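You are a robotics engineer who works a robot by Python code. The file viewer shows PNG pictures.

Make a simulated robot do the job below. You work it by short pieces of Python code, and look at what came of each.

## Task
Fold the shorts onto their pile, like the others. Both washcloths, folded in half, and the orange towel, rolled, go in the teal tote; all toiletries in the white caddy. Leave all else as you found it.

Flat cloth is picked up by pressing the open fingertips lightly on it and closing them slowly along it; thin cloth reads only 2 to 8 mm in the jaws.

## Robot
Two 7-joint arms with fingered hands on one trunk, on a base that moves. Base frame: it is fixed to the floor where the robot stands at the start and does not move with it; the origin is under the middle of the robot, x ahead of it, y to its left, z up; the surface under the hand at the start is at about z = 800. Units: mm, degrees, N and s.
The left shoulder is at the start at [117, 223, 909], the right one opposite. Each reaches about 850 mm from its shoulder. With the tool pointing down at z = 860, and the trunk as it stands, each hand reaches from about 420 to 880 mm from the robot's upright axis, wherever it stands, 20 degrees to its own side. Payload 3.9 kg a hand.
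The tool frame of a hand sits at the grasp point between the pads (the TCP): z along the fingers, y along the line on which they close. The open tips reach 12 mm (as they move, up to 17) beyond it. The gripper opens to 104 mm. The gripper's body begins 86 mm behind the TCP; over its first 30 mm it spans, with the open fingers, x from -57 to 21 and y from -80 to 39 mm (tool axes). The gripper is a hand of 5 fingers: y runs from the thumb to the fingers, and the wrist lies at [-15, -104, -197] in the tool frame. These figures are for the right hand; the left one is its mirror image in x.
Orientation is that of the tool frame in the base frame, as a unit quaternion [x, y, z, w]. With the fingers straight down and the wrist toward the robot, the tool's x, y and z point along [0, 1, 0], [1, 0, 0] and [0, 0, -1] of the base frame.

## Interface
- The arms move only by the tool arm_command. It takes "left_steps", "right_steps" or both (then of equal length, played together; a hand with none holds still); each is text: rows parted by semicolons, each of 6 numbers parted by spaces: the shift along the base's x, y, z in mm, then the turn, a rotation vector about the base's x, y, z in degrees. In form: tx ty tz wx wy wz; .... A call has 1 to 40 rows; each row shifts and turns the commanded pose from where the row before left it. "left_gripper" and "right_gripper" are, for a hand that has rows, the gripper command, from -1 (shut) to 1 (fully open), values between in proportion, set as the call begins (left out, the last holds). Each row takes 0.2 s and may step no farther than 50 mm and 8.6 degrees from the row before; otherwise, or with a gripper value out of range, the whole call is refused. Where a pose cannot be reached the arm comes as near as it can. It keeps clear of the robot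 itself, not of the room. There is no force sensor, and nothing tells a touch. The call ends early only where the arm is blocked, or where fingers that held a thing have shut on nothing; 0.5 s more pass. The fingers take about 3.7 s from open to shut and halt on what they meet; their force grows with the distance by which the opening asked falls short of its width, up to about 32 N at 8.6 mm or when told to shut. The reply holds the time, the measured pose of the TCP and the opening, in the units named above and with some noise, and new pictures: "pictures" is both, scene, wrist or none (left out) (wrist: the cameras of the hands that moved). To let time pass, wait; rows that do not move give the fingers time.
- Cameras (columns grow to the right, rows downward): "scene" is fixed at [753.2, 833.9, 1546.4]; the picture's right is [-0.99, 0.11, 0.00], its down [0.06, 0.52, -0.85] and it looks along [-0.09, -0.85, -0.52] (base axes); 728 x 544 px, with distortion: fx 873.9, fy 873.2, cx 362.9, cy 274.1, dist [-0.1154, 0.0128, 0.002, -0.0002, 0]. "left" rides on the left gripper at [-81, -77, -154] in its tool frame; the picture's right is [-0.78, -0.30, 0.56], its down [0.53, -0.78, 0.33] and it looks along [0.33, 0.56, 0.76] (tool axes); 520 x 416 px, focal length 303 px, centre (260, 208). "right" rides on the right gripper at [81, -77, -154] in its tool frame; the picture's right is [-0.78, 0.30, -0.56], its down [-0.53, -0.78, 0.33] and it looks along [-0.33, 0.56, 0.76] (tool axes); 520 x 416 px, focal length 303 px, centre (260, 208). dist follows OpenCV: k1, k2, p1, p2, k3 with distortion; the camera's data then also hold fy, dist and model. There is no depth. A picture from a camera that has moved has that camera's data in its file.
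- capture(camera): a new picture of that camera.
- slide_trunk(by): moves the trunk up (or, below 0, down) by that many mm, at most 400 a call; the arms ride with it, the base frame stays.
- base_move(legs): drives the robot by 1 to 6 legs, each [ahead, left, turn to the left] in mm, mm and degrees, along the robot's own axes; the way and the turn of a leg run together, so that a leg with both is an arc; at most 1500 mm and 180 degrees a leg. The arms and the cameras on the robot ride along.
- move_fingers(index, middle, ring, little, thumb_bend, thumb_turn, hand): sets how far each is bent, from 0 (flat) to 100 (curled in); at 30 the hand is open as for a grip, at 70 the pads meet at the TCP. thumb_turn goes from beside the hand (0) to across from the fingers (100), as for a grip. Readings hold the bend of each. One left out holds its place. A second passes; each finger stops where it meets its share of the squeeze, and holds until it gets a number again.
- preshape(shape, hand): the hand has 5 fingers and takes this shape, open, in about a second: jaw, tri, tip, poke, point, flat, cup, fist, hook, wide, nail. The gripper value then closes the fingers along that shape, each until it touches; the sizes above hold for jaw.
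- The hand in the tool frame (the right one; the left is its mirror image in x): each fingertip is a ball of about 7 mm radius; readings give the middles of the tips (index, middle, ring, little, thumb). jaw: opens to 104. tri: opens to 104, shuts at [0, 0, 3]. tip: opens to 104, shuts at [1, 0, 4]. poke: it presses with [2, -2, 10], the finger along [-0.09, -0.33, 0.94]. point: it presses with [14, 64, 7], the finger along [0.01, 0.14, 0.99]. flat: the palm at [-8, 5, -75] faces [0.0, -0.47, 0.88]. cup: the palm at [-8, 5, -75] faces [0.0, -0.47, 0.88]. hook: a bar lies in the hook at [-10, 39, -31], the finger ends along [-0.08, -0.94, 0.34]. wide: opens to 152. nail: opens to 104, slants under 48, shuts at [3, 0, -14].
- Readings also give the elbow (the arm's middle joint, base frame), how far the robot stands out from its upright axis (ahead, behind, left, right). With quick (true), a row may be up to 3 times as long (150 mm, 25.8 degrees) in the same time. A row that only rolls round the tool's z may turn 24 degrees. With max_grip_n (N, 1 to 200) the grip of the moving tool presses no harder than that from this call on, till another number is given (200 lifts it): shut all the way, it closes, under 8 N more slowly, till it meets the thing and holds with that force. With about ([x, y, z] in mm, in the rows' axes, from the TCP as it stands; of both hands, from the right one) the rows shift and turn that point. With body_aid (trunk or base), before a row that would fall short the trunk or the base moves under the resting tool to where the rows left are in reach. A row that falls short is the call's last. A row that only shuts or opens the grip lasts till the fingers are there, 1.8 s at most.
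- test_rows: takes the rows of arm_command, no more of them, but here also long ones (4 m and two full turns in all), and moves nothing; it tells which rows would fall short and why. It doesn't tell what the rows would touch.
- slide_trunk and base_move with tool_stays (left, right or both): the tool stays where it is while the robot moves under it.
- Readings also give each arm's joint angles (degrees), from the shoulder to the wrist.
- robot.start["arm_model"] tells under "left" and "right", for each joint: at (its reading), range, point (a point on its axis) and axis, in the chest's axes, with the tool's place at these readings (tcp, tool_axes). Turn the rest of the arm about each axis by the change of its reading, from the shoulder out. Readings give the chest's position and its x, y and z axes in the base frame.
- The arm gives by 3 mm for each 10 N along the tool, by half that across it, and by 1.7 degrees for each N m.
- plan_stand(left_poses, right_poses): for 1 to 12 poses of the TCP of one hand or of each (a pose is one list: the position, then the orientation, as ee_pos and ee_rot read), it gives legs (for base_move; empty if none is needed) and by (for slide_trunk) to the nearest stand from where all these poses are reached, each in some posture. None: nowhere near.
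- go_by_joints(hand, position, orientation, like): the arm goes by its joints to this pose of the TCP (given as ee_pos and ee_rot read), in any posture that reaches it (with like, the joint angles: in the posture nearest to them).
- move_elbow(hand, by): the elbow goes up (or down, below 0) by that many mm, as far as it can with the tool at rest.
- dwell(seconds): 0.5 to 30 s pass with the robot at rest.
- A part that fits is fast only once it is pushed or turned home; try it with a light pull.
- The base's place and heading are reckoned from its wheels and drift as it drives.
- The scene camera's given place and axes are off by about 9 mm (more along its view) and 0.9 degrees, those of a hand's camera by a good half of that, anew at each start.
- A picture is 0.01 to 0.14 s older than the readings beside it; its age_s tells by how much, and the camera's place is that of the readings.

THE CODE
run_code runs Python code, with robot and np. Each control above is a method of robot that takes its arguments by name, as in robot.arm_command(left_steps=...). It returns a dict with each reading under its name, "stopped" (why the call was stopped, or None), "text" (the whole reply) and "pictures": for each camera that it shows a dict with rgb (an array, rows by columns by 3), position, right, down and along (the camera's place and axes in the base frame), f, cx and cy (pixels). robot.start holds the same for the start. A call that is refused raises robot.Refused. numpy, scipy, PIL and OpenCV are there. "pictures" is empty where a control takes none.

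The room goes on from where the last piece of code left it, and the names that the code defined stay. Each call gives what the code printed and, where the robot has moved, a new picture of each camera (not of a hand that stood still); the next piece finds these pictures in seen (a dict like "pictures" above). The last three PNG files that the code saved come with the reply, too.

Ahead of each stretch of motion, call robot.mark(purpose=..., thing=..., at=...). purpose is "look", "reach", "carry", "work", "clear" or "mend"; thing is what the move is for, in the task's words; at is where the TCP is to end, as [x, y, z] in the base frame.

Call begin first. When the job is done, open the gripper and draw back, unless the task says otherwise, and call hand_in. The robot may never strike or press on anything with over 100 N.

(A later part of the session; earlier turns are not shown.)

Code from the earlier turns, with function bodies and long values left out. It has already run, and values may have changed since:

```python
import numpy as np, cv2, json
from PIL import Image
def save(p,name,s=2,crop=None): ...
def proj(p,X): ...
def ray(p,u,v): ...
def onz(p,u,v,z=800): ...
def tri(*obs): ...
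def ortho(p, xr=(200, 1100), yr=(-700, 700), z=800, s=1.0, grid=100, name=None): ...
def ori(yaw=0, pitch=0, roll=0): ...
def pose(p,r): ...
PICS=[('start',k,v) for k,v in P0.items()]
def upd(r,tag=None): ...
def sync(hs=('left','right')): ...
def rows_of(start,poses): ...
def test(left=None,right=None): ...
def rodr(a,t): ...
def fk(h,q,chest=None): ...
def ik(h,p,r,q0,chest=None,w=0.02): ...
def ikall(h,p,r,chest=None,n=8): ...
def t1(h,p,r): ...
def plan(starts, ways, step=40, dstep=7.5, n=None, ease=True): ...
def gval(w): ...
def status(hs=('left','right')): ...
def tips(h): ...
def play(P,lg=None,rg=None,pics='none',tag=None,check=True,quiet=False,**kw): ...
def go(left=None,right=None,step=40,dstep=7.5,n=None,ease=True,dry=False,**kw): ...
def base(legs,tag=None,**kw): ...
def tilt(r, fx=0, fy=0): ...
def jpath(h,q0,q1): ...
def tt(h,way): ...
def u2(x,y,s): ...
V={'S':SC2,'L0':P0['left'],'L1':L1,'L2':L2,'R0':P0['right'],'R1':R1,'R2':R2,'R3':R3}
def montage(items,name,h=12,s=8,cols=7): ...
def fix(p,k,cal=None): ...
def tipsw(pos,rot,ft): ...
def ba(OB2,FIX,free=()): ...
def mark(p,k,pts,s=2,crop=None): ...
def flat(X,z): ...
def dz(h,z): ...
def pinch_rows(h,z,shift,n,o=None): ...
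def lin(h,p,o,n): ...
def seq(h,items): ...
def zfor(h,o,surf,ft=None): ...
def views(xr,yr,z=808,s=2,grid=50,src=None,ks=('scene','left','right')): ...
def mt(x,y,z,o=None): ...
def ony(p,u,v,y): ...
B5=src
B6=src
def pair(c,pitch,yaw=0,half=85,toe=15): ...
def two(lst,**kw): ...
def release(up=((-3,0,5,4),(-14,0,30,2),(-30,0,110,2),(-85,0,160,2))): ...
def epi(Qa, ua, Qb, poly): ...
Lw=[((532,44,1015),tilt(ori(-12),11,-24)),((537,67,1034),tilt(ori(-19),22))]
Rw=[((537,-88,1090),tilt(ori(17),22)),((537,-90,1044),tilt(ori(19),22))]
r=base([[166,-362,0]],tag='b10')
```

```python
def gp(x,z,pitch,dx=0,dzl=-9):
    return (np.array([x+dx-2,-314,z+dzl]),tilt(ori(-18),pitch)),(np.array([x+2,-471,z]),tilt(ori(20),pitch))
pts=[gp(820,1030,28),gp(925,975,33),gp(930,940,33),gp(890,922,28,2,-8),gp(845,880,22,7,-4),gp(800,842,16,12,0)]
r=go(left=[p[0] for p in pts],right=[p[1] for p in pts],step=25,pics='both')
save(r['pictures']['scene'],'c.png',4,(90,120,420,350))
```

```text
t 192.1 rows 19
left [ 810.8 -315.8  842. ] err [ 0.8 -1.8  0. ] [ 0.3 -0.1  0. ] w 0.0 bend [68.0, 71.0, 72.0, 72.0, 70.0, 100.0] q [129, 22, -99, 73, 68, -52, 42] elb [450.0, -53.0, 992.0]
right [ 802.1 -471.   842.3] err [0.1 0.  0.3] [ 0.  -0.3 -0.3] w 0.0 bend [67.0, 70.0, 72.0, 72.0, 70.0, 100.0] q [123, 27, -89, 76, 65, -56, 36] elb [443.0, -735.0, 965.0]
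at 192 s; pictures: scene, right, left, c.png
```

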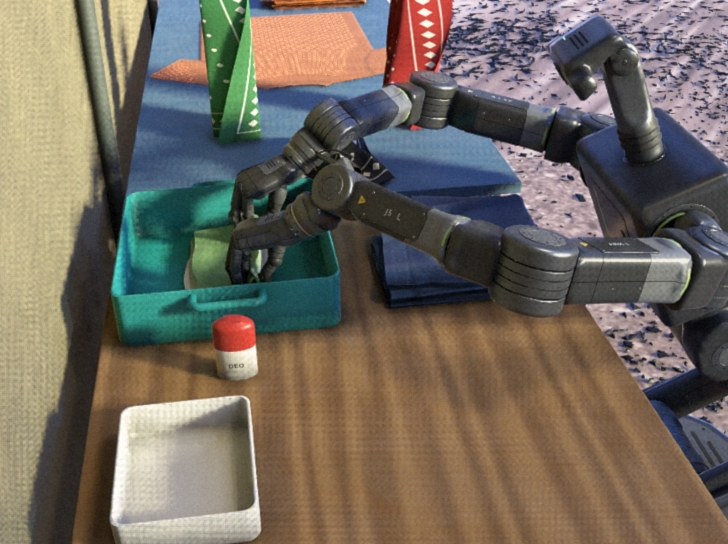

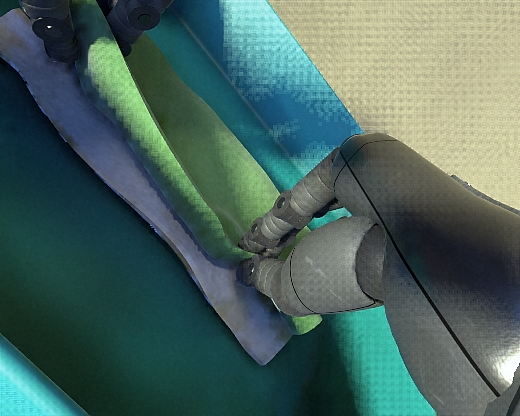

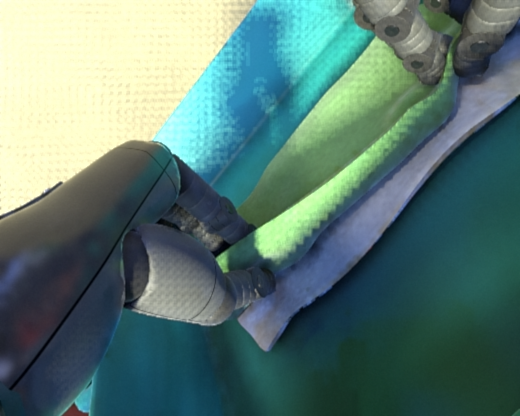

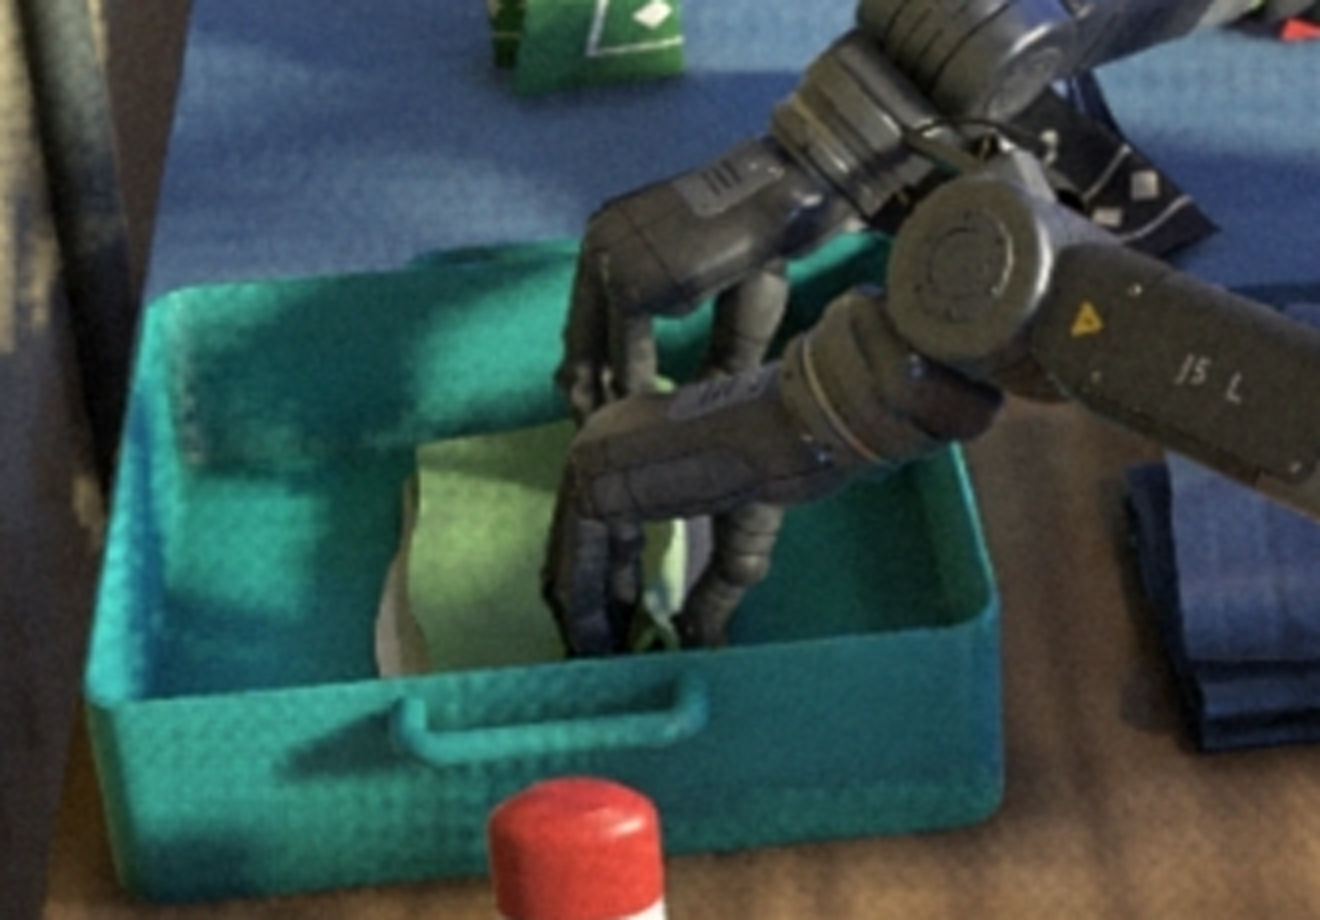

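```python
robot.mark(purpose='clear',thing='green washcloth',at=[720,-315,1000])
r=release(((-4,0,8,4),(-22,0,34,2),(-35,0,105,2),(-85,0,150,2)))
views((650,1030),(-600,-190),z=815,s=2,src=dict(r['pictures']))
```

```text
t 195.3 rows 10
left [ 725.4 -315.   991.4] err [ 0.4 -1.  -0.6] [ 0.3 -0.1  0. ] w 30.0 bend [59.0, 58.0, 58.0, 59.0, 58.0, 100.0] q [145, 26, -93, 81, 80, -68, 41] elb [408.0, -33.0, 1068.0]
right [ 717.3 -471.3  992.2] err [ 0.3 -0.3  0.2] [ 0.1 -0.1 -0.2] w 30.8 bend [58.0, 58.0, 58.0, 58.0, 58.0, 100.0] q [139, 30, -84, 83, 77, -72, 36] elb [409.0, -750.0, 1041.0]
scene [ 750.  841. 1555.]
left [ 584. -371. 1108.]
right [ 581. -425. 1110.]
at 195 s; pictures: scene, right, left, a.png, b.png, c.png
```

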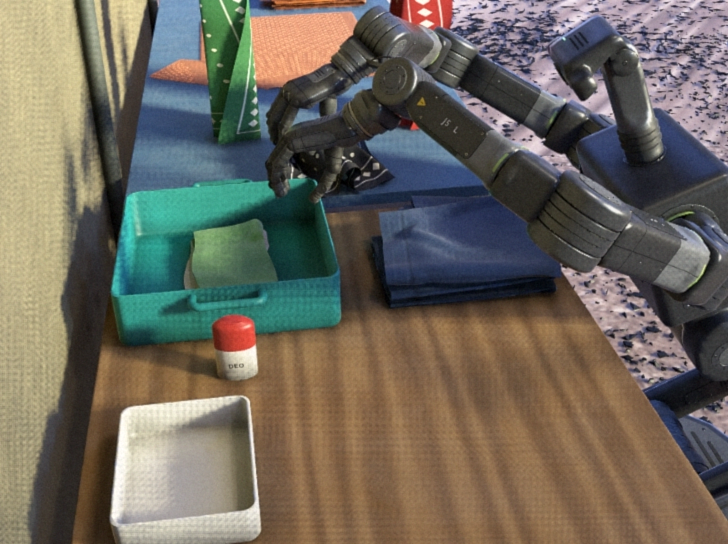

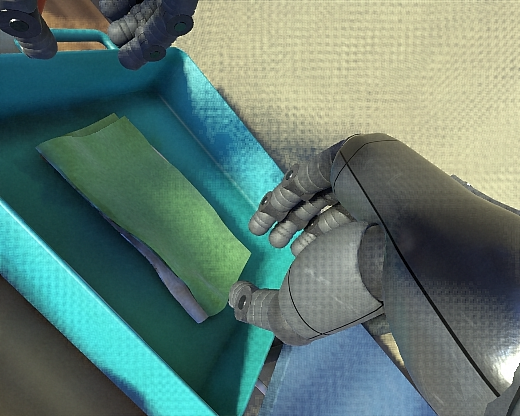

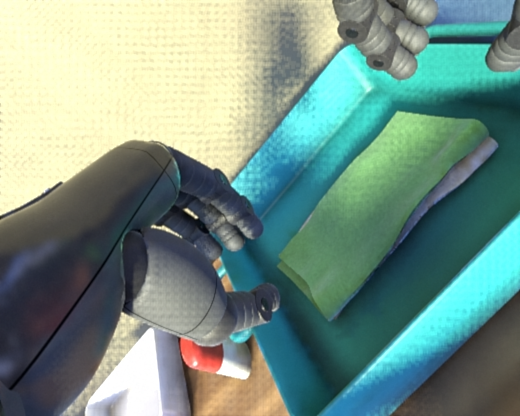

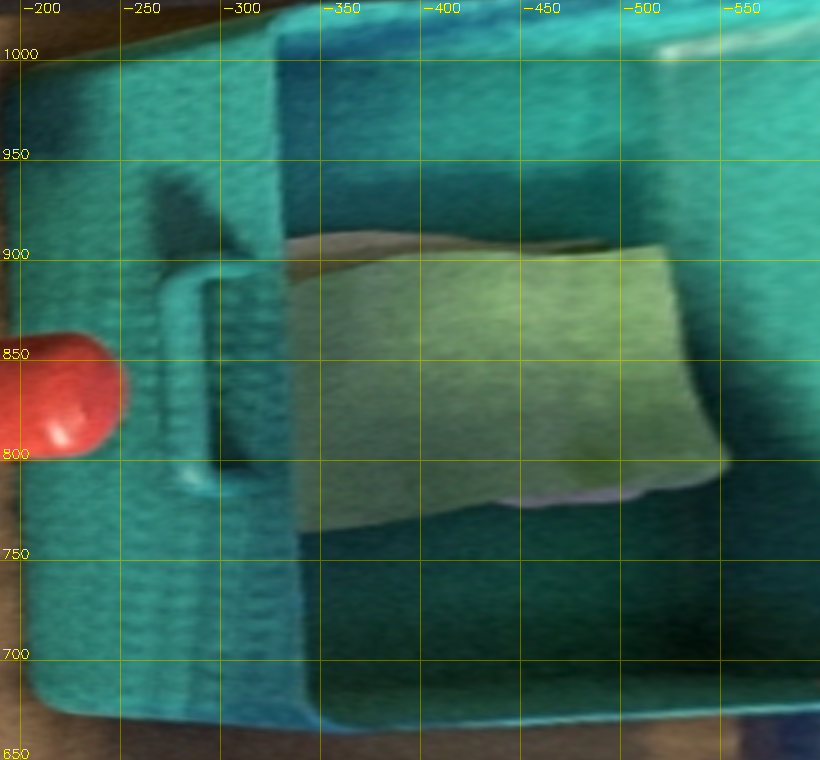

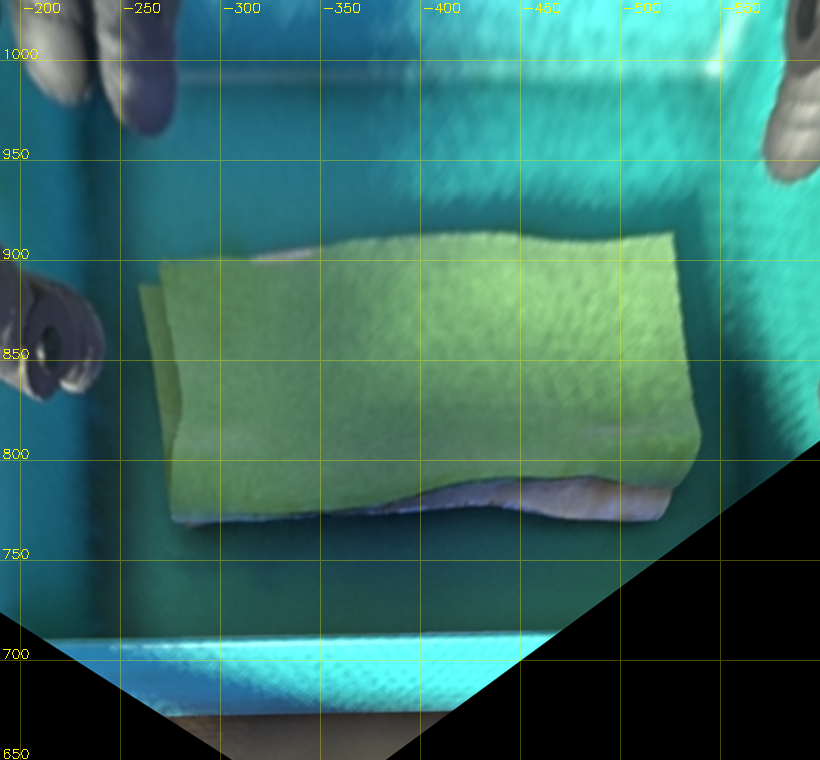

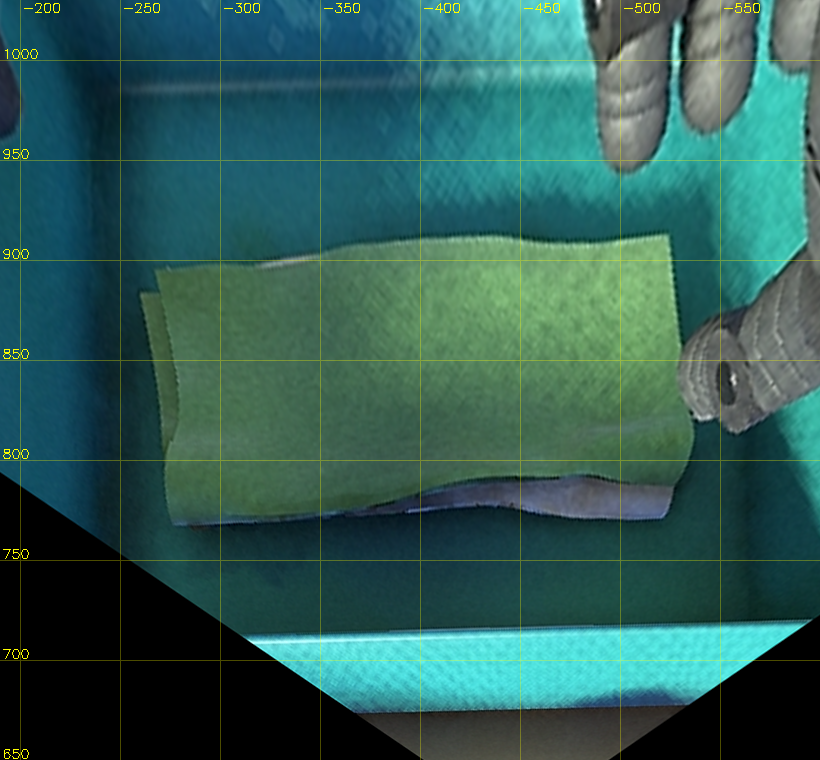

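```python
def crop(p,box,s): 
    im=p['rgb'][box[1]:box[3],box[0]:box[2]];return cv2.resize(im,None,fx=s,fy=s,interpolation=cv2.INTER_CUBIC)
lift1=[p for t,k,p in PICS if t=='lift1' and k=='right'][0]
def stack(ims):
    H=max(i.shape[0] for i in ims);return np.hstack([np.pad(i,((0,H-i.shape[0]),(0,6),(0,0))) for i in ims])
Image.fromarray(stack([crop(V['R4'],(95,0,265,200),4),crop(lift1,(80,0,240,135),4)])).save('a.png')
Image.fromarray(stack([crop(B5['right'],(40,5,200,150),4),crop(B5['left'],(230,95,370,205),5)])).save('b.png')
Image.fromarray(stack([crop(B6['right'],(105,60,245,190),5),crop(B6['left'],(280,55,445,170),4)])).save('c.png')
```

```text
at 195 s; pictures: a.png, b.png, c.png
```

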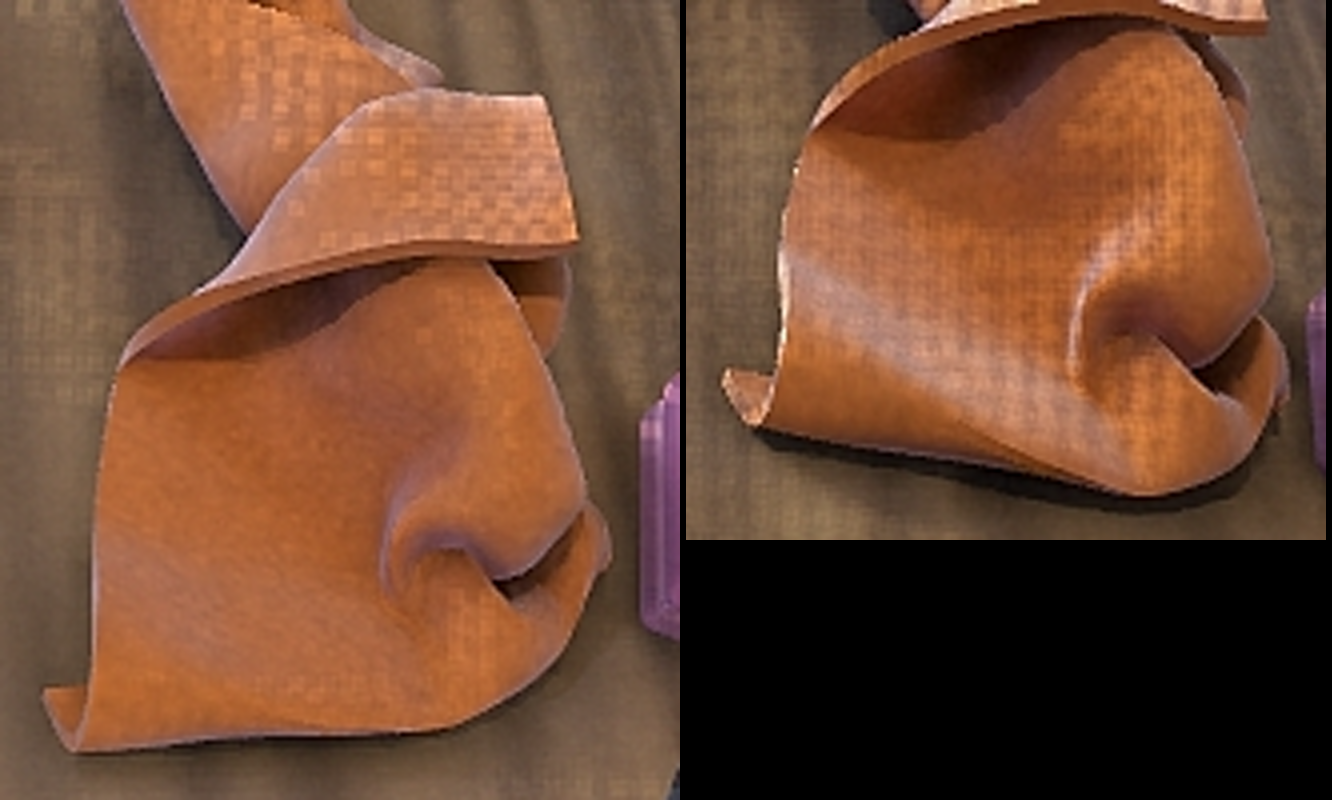

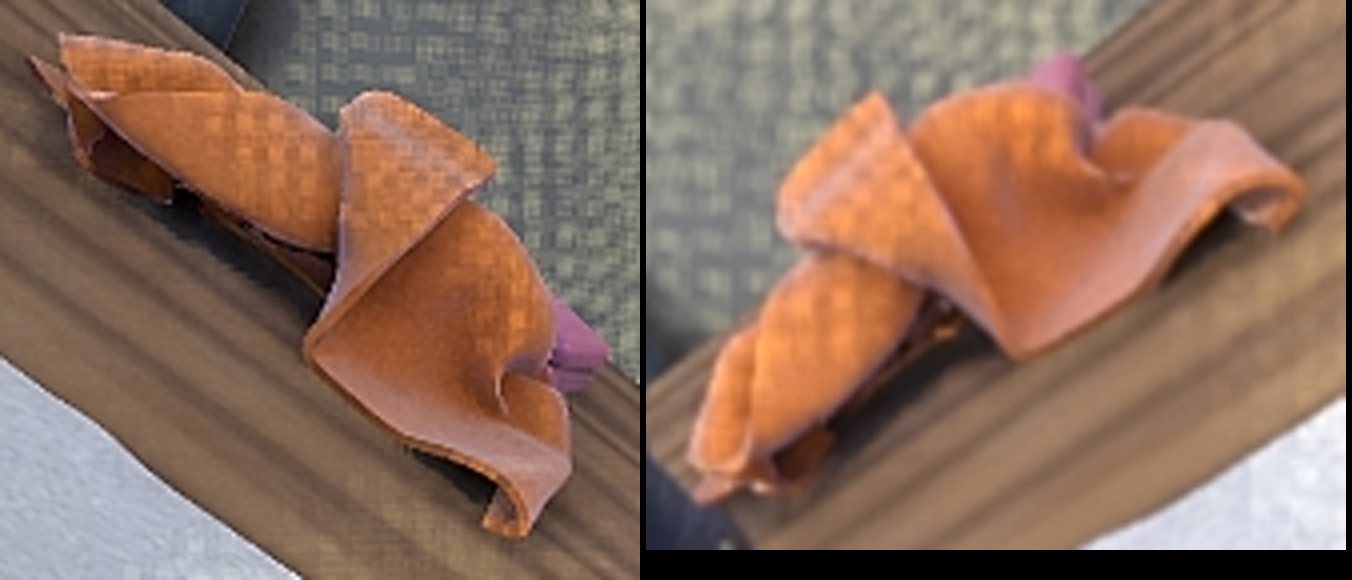

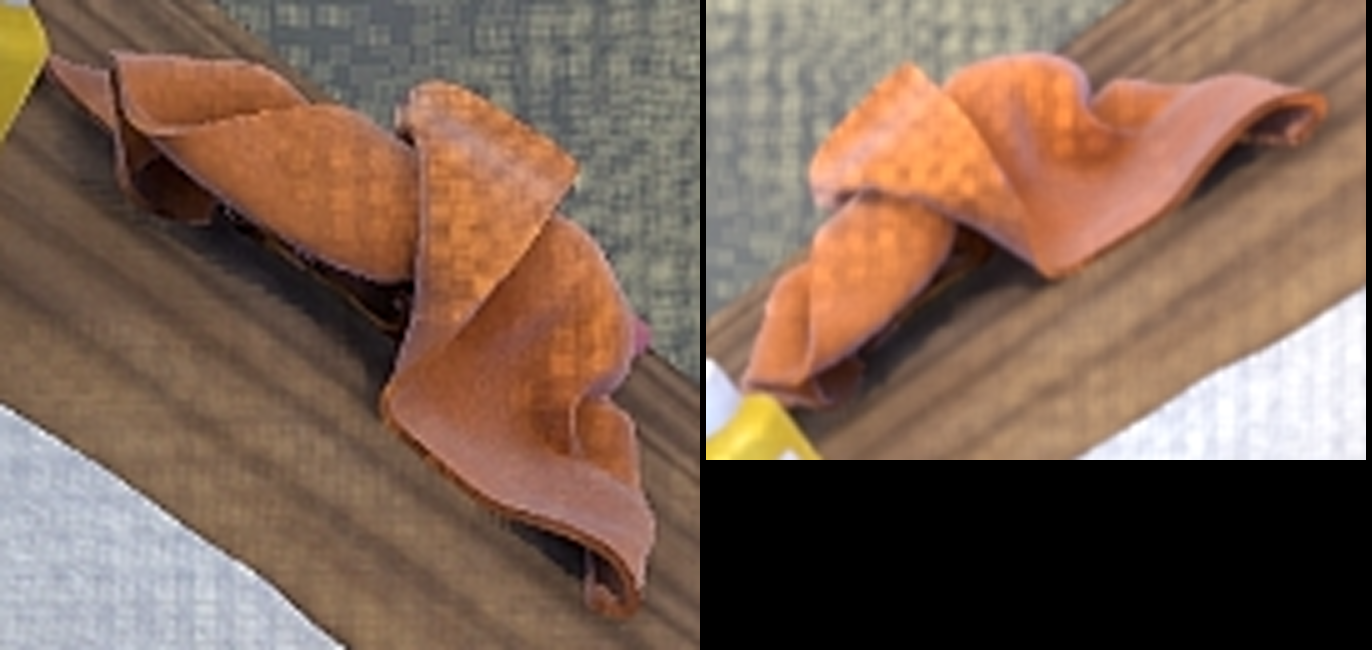

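```python
R4=fix(V['R4'],'R');RL1=fix(lift1,'R');R5_,L5_=fix(B5['right'],'R'),fix(B5['left'],'L');R6,L6=fix(B6['right'],'R'),fix(B6['left'],'L')
def c(box,s,x,y,off=0): return (box[0]+(x-off+.5)/s-.5,box[1]+(y+.5)/s-.5)
a4=lambda x,y:(R4,*c((95,0),4,x,y)); al=lambda x,y:(RL1,*c((80,0),4,x,y,686))
r5=lambda x,y:(R5_,*c((40,5),4,x,y)); l5=lambda x,y:(L5_,*c((230,95),5,x,y,646))
r6=lambda x,y:(R6,*c((105,60),5,x,y)); l6=lambda x,y:(L6,*c((280,55),4,x,y,706))
print('A',tri(a4(45,690),al(724,372),r5(486,525),l5(1278,228)),tri(r6(588,605),l6(1305,143)))
print('V',tri(a4(122,365),al(812,135),r5(308,355),l5(1020,358)),tri(r6(385,410),l6(1055,277)))
print('B',tri(a4(577,240),al(1267,25),r5(495,168),l5(877,93)),tri(r6(578,172),l6(912,66)))
print('B2',tri(a4(543,97),r5(385,93)),tri(r6(445,85),l6(815,160)))
print('C',tri(r5(28,58),l5(692,500)))
print('edge V-B')
poly=[c((95,0),4,*p) for p in [(122,365),(140,335),(200,297),(300,265),(420,243),(500,245),(577,240)]]
for p in [(330,325),(360,290),(400,250),(440,215),(470,190)]: print(epi(R5_,c((40,5),4,*p),R4,poly))
print('edge A-V')
poly=[c((95,0),4,*p) for p in [(45,690),(78,748),(92,700),(95,550),(105,430),(122,365)]]
for p in [(520,535),(522,510),(490,468),(440,450),(390,428),(340,385)]: print(epi(R5_,c((40,5),4,*p),R4,poly))
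print('left side of flap')
poly=[c((95,0),4,*p) for p in [(200,290),(245,240),(300,165),(355,105),(420,90),(543,97)]]
for p in [(330,300),(338,240),(342,180),(338,130),(355,100)]: print(epi(R5_,c((40,5),4,*p),R4,poly))
```

```text
A (array([662.2, 399.3, 806.8]), [4.8, 1.9, 3.6, 3.1]) (array([649.4, 400.4, 808.8]), [0.6, 0.6])
V (array([685.7, 495.5, 810.2]), [3.5, 0.5, 3.7, 0.5]) (array([689.9, 494.3, 805.7]), [0.1, 0.1])
B (array([774. , 490.8, 900.5]), [3.3, 0.6, 3.2, 2.0]) (array([762.7, 490.3, 899.9]), [0.6, 0.6])
B2 (array([778.9, 547. , 892.7]), [2.8, 2.8]) (array([777.6, 547.4, 890.4]), [1.0, 1.0])
C (array([725.1, 646.4, 823.8]), [2.8, 2.8])
edge V-B
(array([683.7, 490.6, 824.6]), 0.0, array([126.,  89.]))
(array([687.4, 488.3, 843.1]), 0.0, array([134.,  80.]))
(array([697.8, 485.7, 863.4]), 0.0, array([151.,  72.]))
(array([712.6, 483.5, 881.2]), 0.0, array([173.,  65.]))
(array([727. , 482.2, 893.6]), 0.0, array([193.,  62.]))
edge A-V
(array([669.5, 386.4, 807.9]), 2.6, array([114., 187.]))
(array([666.6, 388.6, 817.8]), 0.0, array([112., 183.]))
(array([671.8, 408.7, 822. ]), 0.0, array([118., 162.]))
(array([674.7, 429.3, 813.7]), 0.1, array([118., 147.]))
(array([677.8, 450.5, 806.6]), 0.1, array([119., 132.]))
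(array([680.9, 475.9, 807.4]), 0.1, array([121., 111.]))
left side of flap
(array([701. , 504.9, 830.7]), 6.0, array([145.,  72.]))
(array([705. , 509.7, 848.1]), 0.0, array([152.,  64.]))
(array([715.9, 522.3, 865.7]), 0.1, array([167.,  45.]))
(array([727.8, 536.3, 877.7]), 0.0, array([181.,  29.]))
(array([743.8, 541.7, 888. ]), 0.0, array([199.,  22.]))
at 195 s; pictures: none, as the robot has not moved
```

```python
robot.mark(purpose='reach',thing='orange towel',at=[755,515,888])
r=base([[-42,880,1]],tag='b11')
B11={k:robot.capture(camera=k)['pictures'][k] for k in('left','right')}
save(B11['left'],'a.png',2.5);save(B11['right'],'b.png',2.5)
```

```text
base None [-24.9, 495.0, 1.5] 200.1
left [666.1 582.7 992. ] err [0. 0. 0.] [0. 0. 0.] w 30.0 bend [59.0, 58.0, 58.0, 59.0, 58.0, 100.0] q [145, 26, -93, 81, 80, -68, 41] elb [341.0, 857.0, 1068.0]
right [663.  426.5 991.7] err [0. 0. 0.] [0. 0. 0.] w 30.8 bend [58.0, 58.0, 58.0, 58.0, 58.0, 100.0] q [139, 30, -84, 83, 77, -72, 36] elb [362.0, 140.0, 1041.0]
at 200 s; pictures: scene, right, left, a.png, b.png
```

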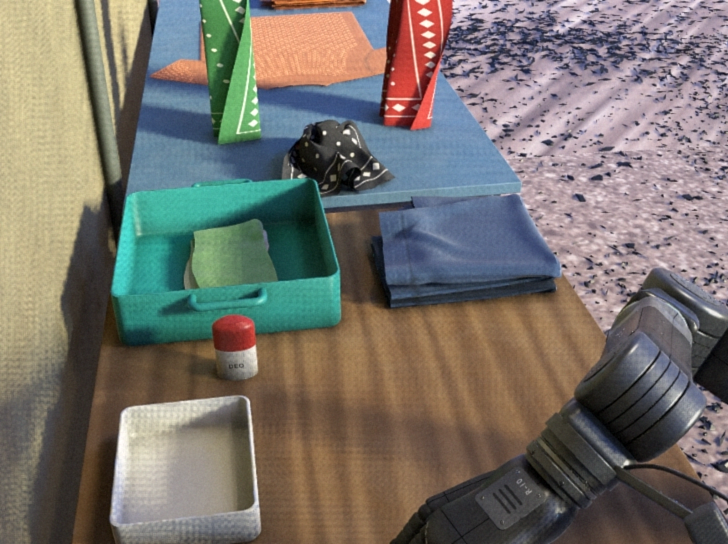

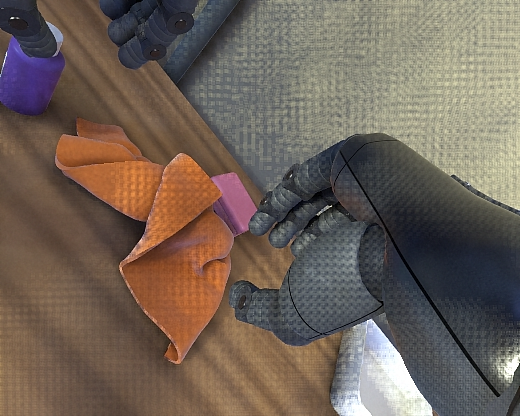

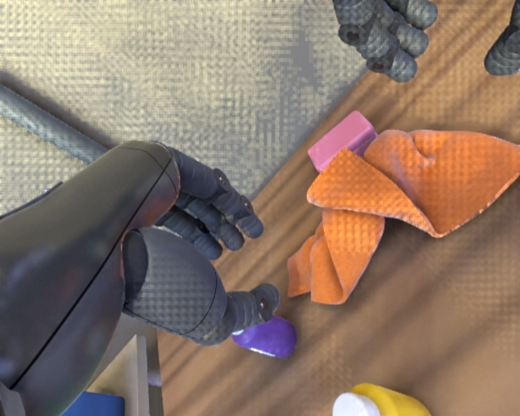

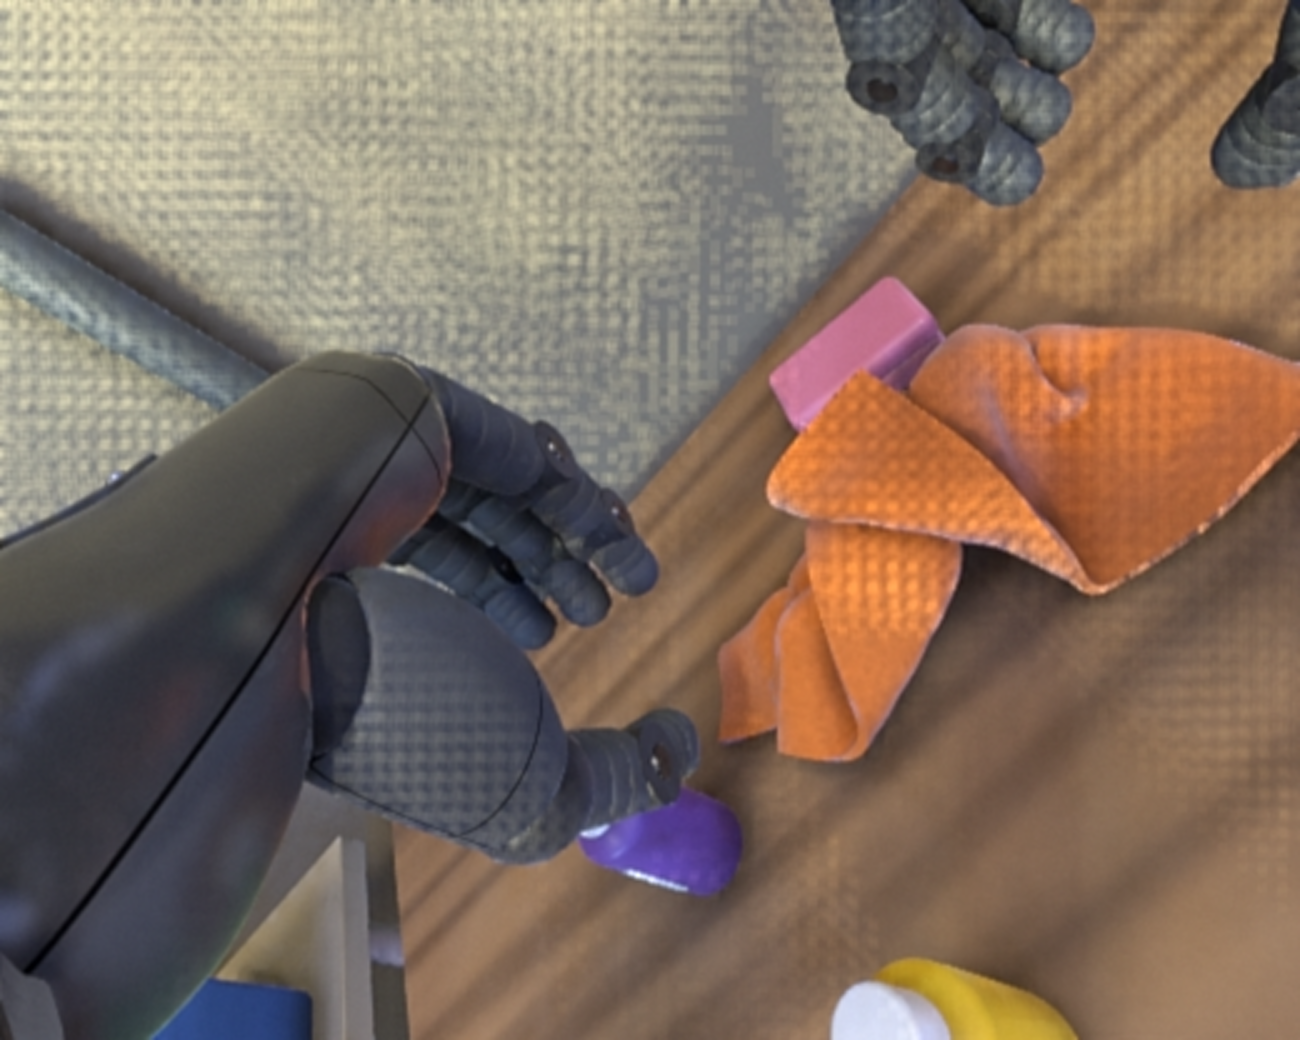

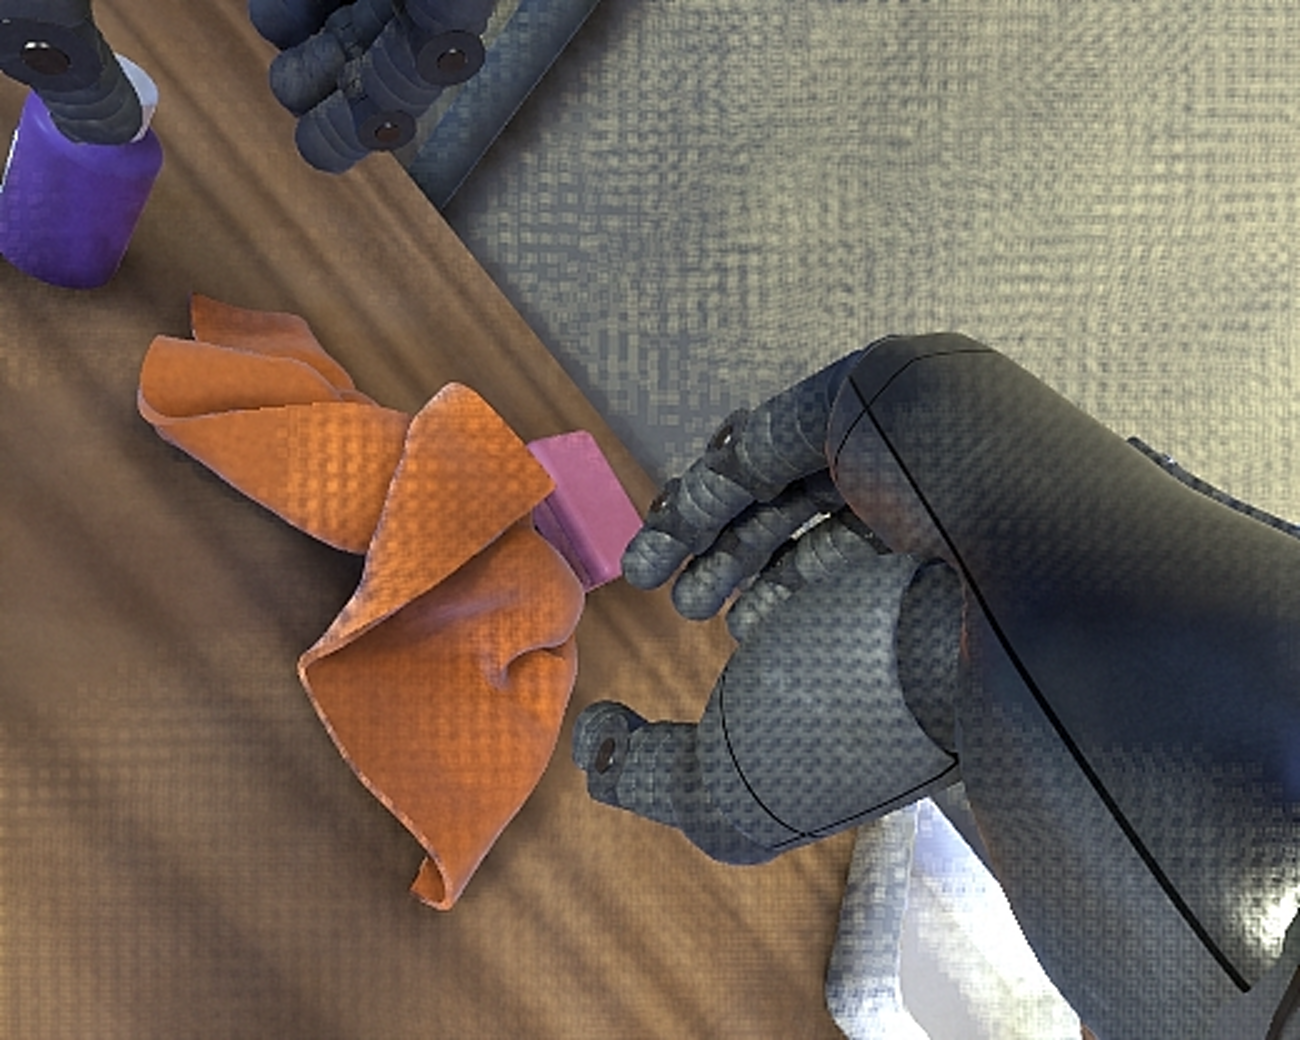

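```python
pl=robot.capture(camera='left')['pictures']['left'];pr=robot.capture(camera='right')['pictures']['right'];ps=robot.capture(camera='scene')['pictures']['scene']
save(pl,'a.png',2.5);save(pr,'b.png',2.5);save(ps,'c.png',1.6)
QL,QR=fix(pl,'L'),fix(pr,'R')
for n,a,b in [('B',(862,370),(553,487)),('B2',(768,490),(455,383)),('V',(1095,592),(300,665)),('C',(722,742),(193,295)),('D',(780,755),(158,337))]:
    print(n,tri((QL,a[0]/2.5,a[1]/2.5),(QR,b[0]/2.5,b[1]/2.5)))
print(onz(QR,412/2.5,890/2.5,807))
status()
```

```text
B (array([789.9, 472.5, 896. ]), [0.2, 0.2])
B2 (array([801.3, 537.7, 880. ]), [0.2, 0.2])
V (array([703.5, 479.3, 797.3]), [0.3, 0.3])
C (array([792.3, 659.2, 790.5]), [0.2, 0.2])
D (array([734.5, 622.7, 825.5]), [0.0, 0.0])
[672.21025327 381.62981382 807.        ]
left [666.1 582.7 992. ] err [0. 0. 0.] [0. 0. 0.] w 30.0 bend [59.0, 58.0, 58.0, 59.0, 58.0, 100.0] q [145, 26, -93, 81, 80, -68, 41] elb [341.0, 857.0, 1068.0]
right [663.  426.5 991.7] err [0. 0. 0.] [0. 0. 0.] w 30.8 bend [58.0, 58.0, 58.0, 58.0, 58.0, 100.0] q [139, 30, -84, 83, 77, -72, 36] elb [362.0, 140.0, 1041.0]
at 200 s; pictures: a.png, b.png, c.png
```

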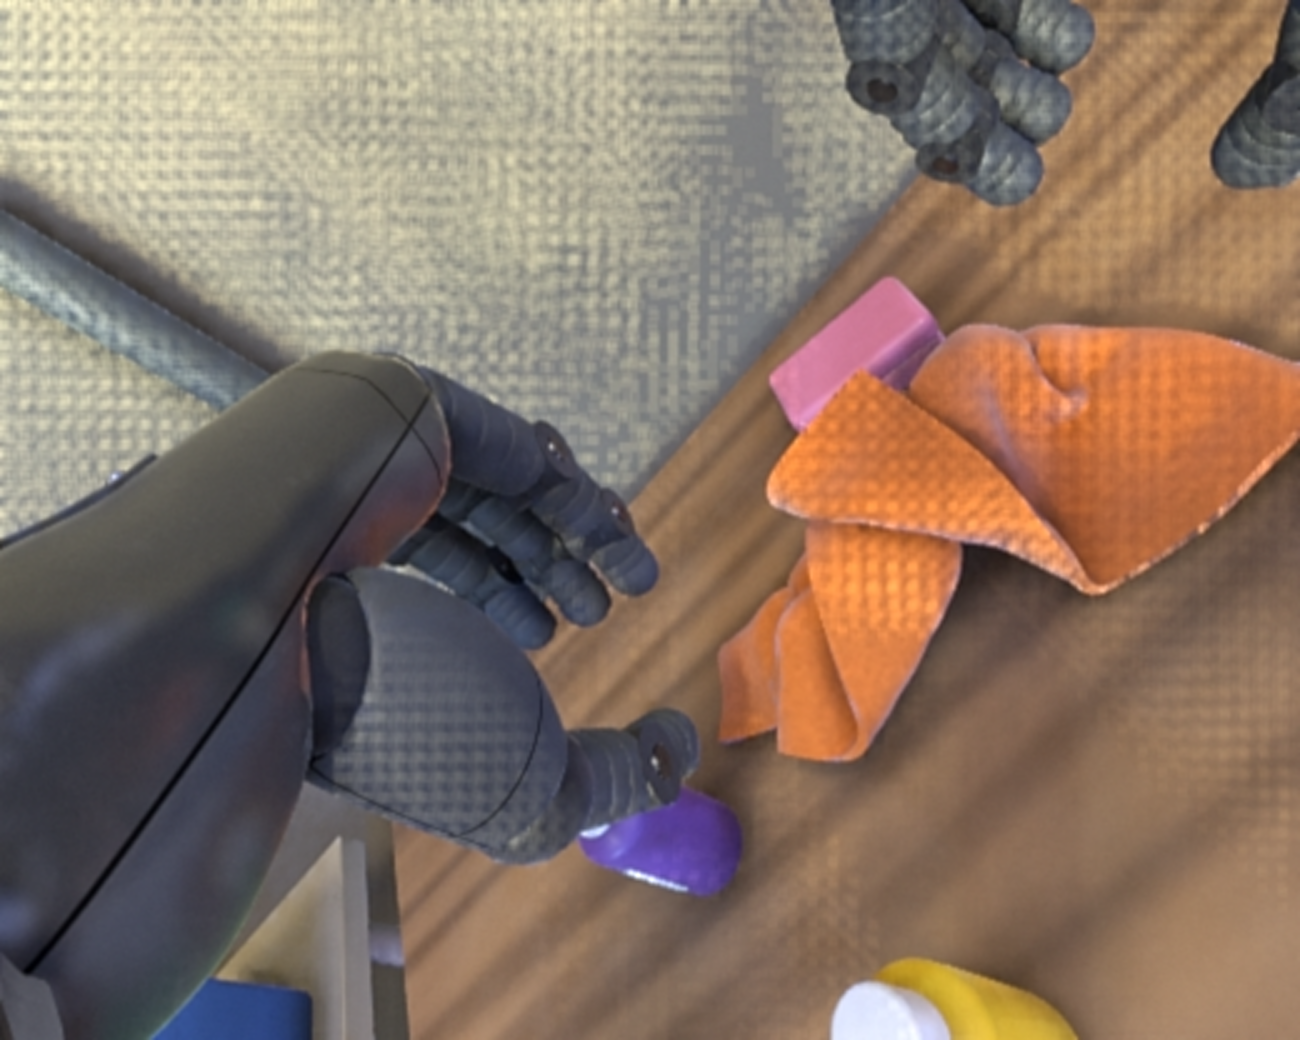

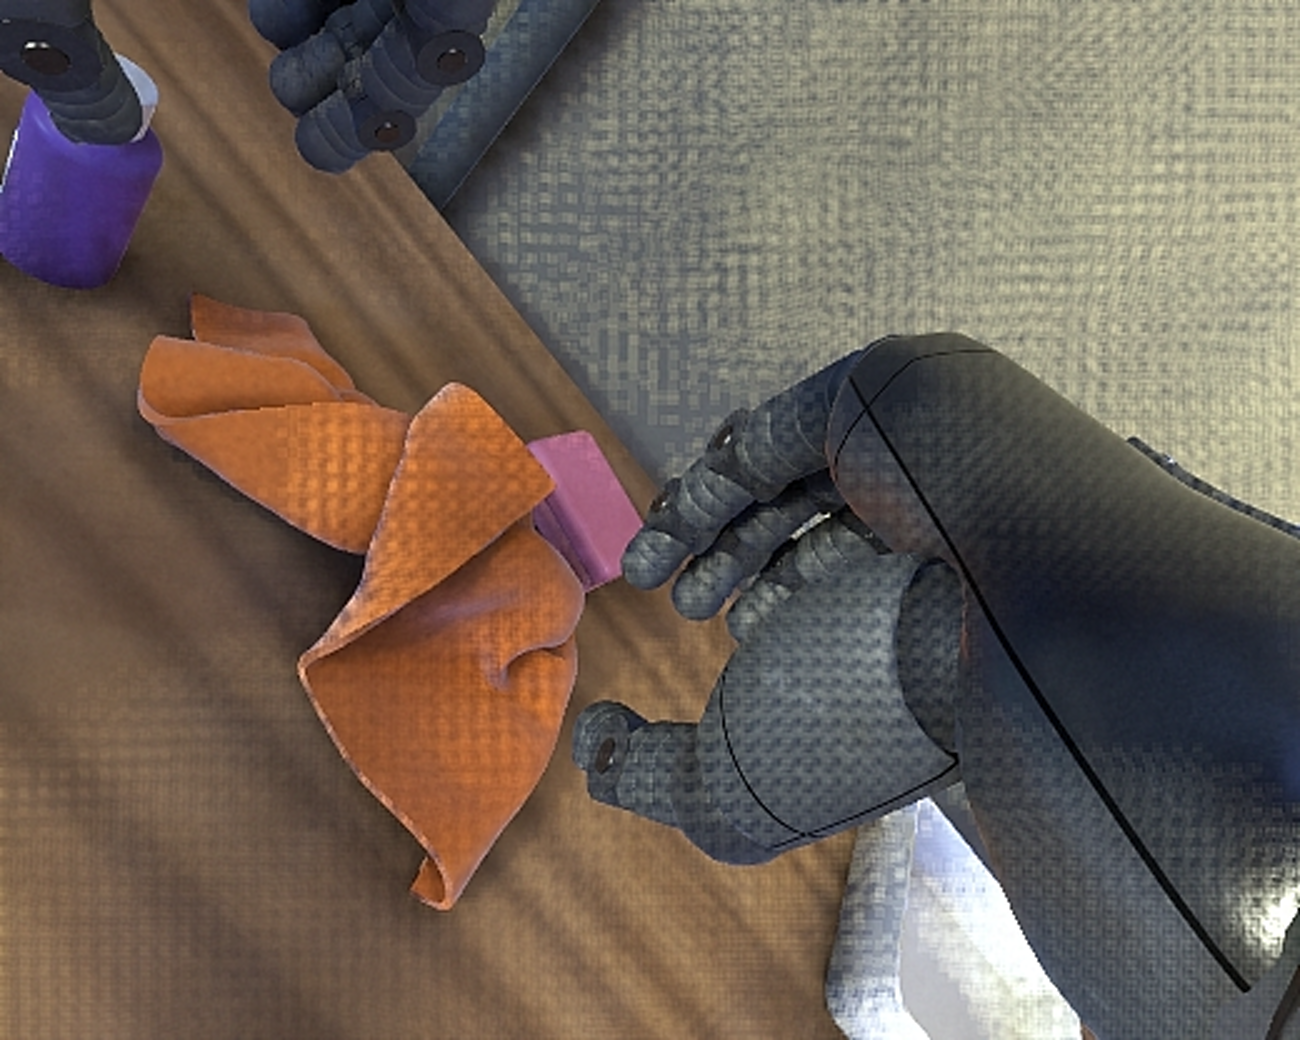

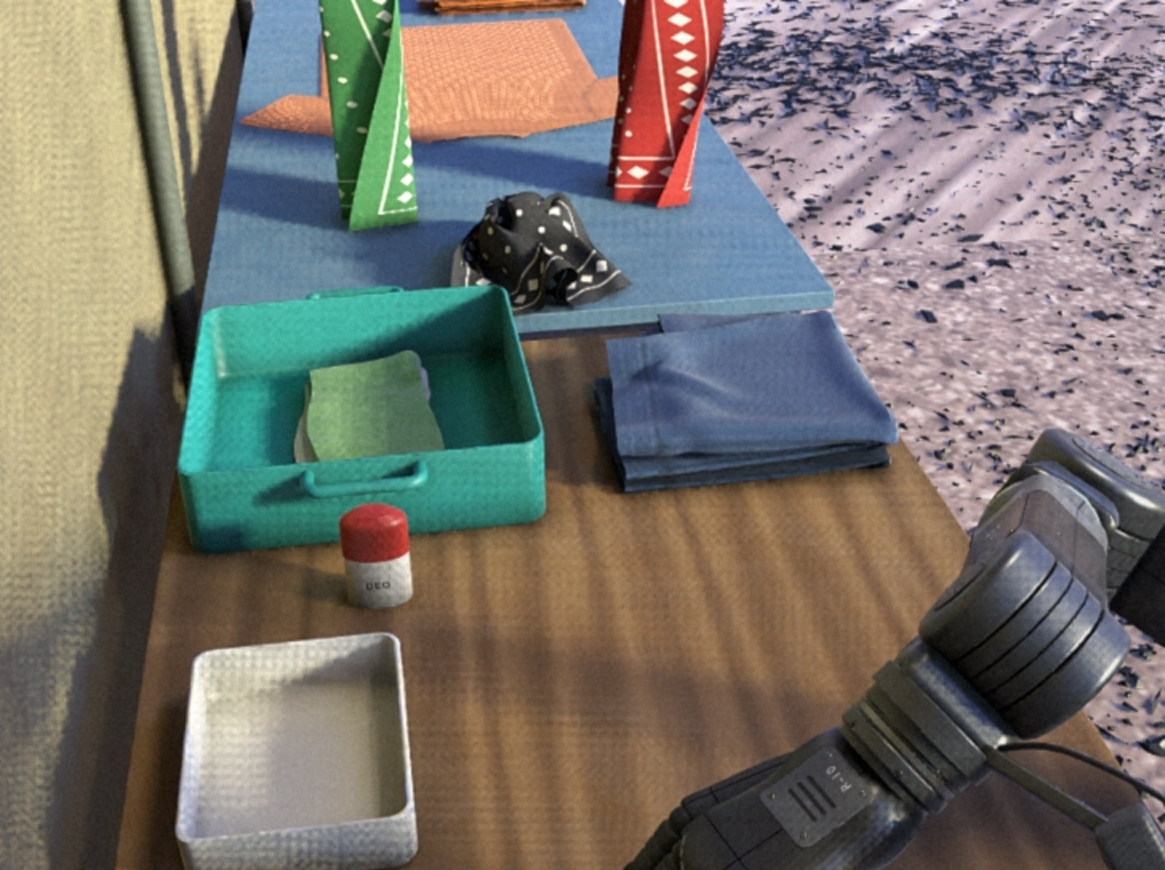

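```python
print(QL['position'],QR['position'])
for n,a,b in [('hump tip',(1035,335),(560,648)),('dent',(1075,405),(500,680)),('soap1',(890,278),(645,525)),('soap2',(770,378),(582,432)),('soap3',(800,428),(527,442)),('Dfold',(858,755),(140,410))]:
    print(n,tri((QL,a[0]/2.5,a[1]/2.5),(QR,b[0]/2.5,b[1]/2.5)))
print('V',onz(QL,1095/2.5,592/2.5,806),onz(QR,300/2.5,665/2.5,806))
print('Atip',onz(QR,445/2.5,905/2.5,822))
oLg=tilt(ori(-90),30)
gL=np.array([762,505,873.]);aL=oLg.apply([0,0,1])
go(left=[(gL-aL*65,oLg)],right=[((670,375,945),tilt(ori(18),8))],dry=True)
print(tt('left',[(gL-aL*65,oLg),(gL,oLg),((720,565,875),tilt(ori(-70),12))]))
```

```text
[ 526.84628718  523.48595622 1109.16816487] [ 525.41166829  468.49000916 1109.27798703]
hump tip (array([777.7, 410.8, 847.5]), [0.0, 0.0])
dent (array([781.2, 411.7, 793.1]), [1.3, 1.3])
soap1 (array([817.8, 431.8, 899.9]), [2.2, 2.2])
soap2 (array([926. , 490.2, 834.2]), [1.5, 1.5])
soap3 (array([871.8, 503. , 835.1]), [0.2, 0.2])
Dfold (array([702.2, 591.7, 832.9]), [0.3, 0.3])
V [698.24798316 480.60623393 806.        ] [698.77558485 479.04279615 806.        ]
Atip [670.44118792 371.90962884 822.        ]
every row is in reach
left fingertips at the last pose, as now bent (base frame): [[726.0, 483.0, 922.0], [741.0, 483.0, 931.0], [753.0, 482.0, 942.0], [761.0, 481.0, 961.0], [731.0, 528.0, 926.0]]
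right fingertips at the last pose, as now bent (base frame): [[689.0, 387.0, 943.0], [694.0, 371.0, 944.0], [700.0, 356.0, 949.0], [704.0, 341.0, 962.0], [648.0, 367.0, 939.0]]
every row is in reach
at 200 s; pictures: scene
```

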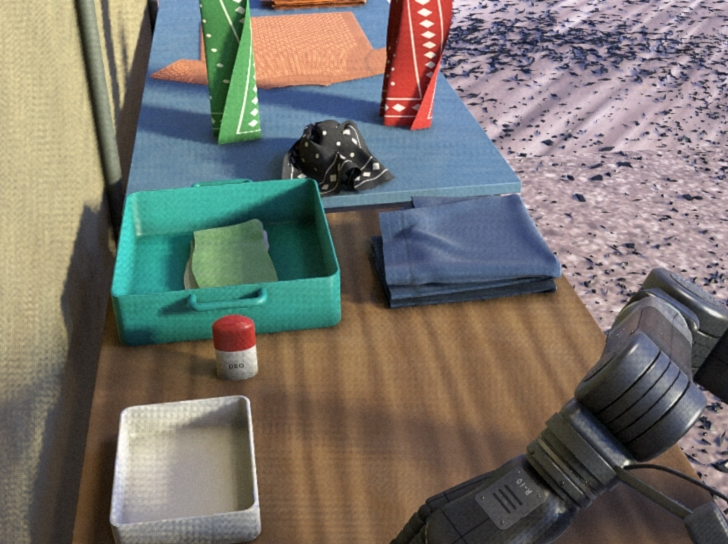

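```python
robot.mark(purpose='reach',thing='orange towel',at=gL.tolist())
r=go(left=[(gL-aL*65,oLg)],right=[((670,375,945),tilt(ori(18),8))],lg=85,rg=55,pics='wrist',max_grip_n=10)
T1=r['pictures']
save(T1['left'],'a.png',2.5);save(T1['right'],'b.png',2.5)
print(tips('left').round())
```

```text
t 203.3 rows 11
left [729.3 505.8 929.2] err [-0.2  0.8 -0.1] [ 0.1 -0.2  0. ] w 84.8 bend [37.0, 37.0, 37.0, 40.0, 38.0, 99.0] q [128, 9, -76, 45, 105, -68, -64] elb [400.0, 761.0, 999.0]
right [670.  374.3 944.8] err [ 0.  -0.7 -0.2] [ 0.  -0.1  0.2] w 53.6 bend [49.0, 49.0, 49.0, 49.0, 50.0, 100.0] q [135, 34, -84, 82, 80, -74, 33] elb [359.0, 115.0, 1017.0]
[[726. 458. 923.]
 [741. 457. 931.]
 [753. 456. 942.]
 [759. 459. 963.]
 [731. 556. 927.]]
at 203 s; pictures: scene, right, left, a.png, b.png
```

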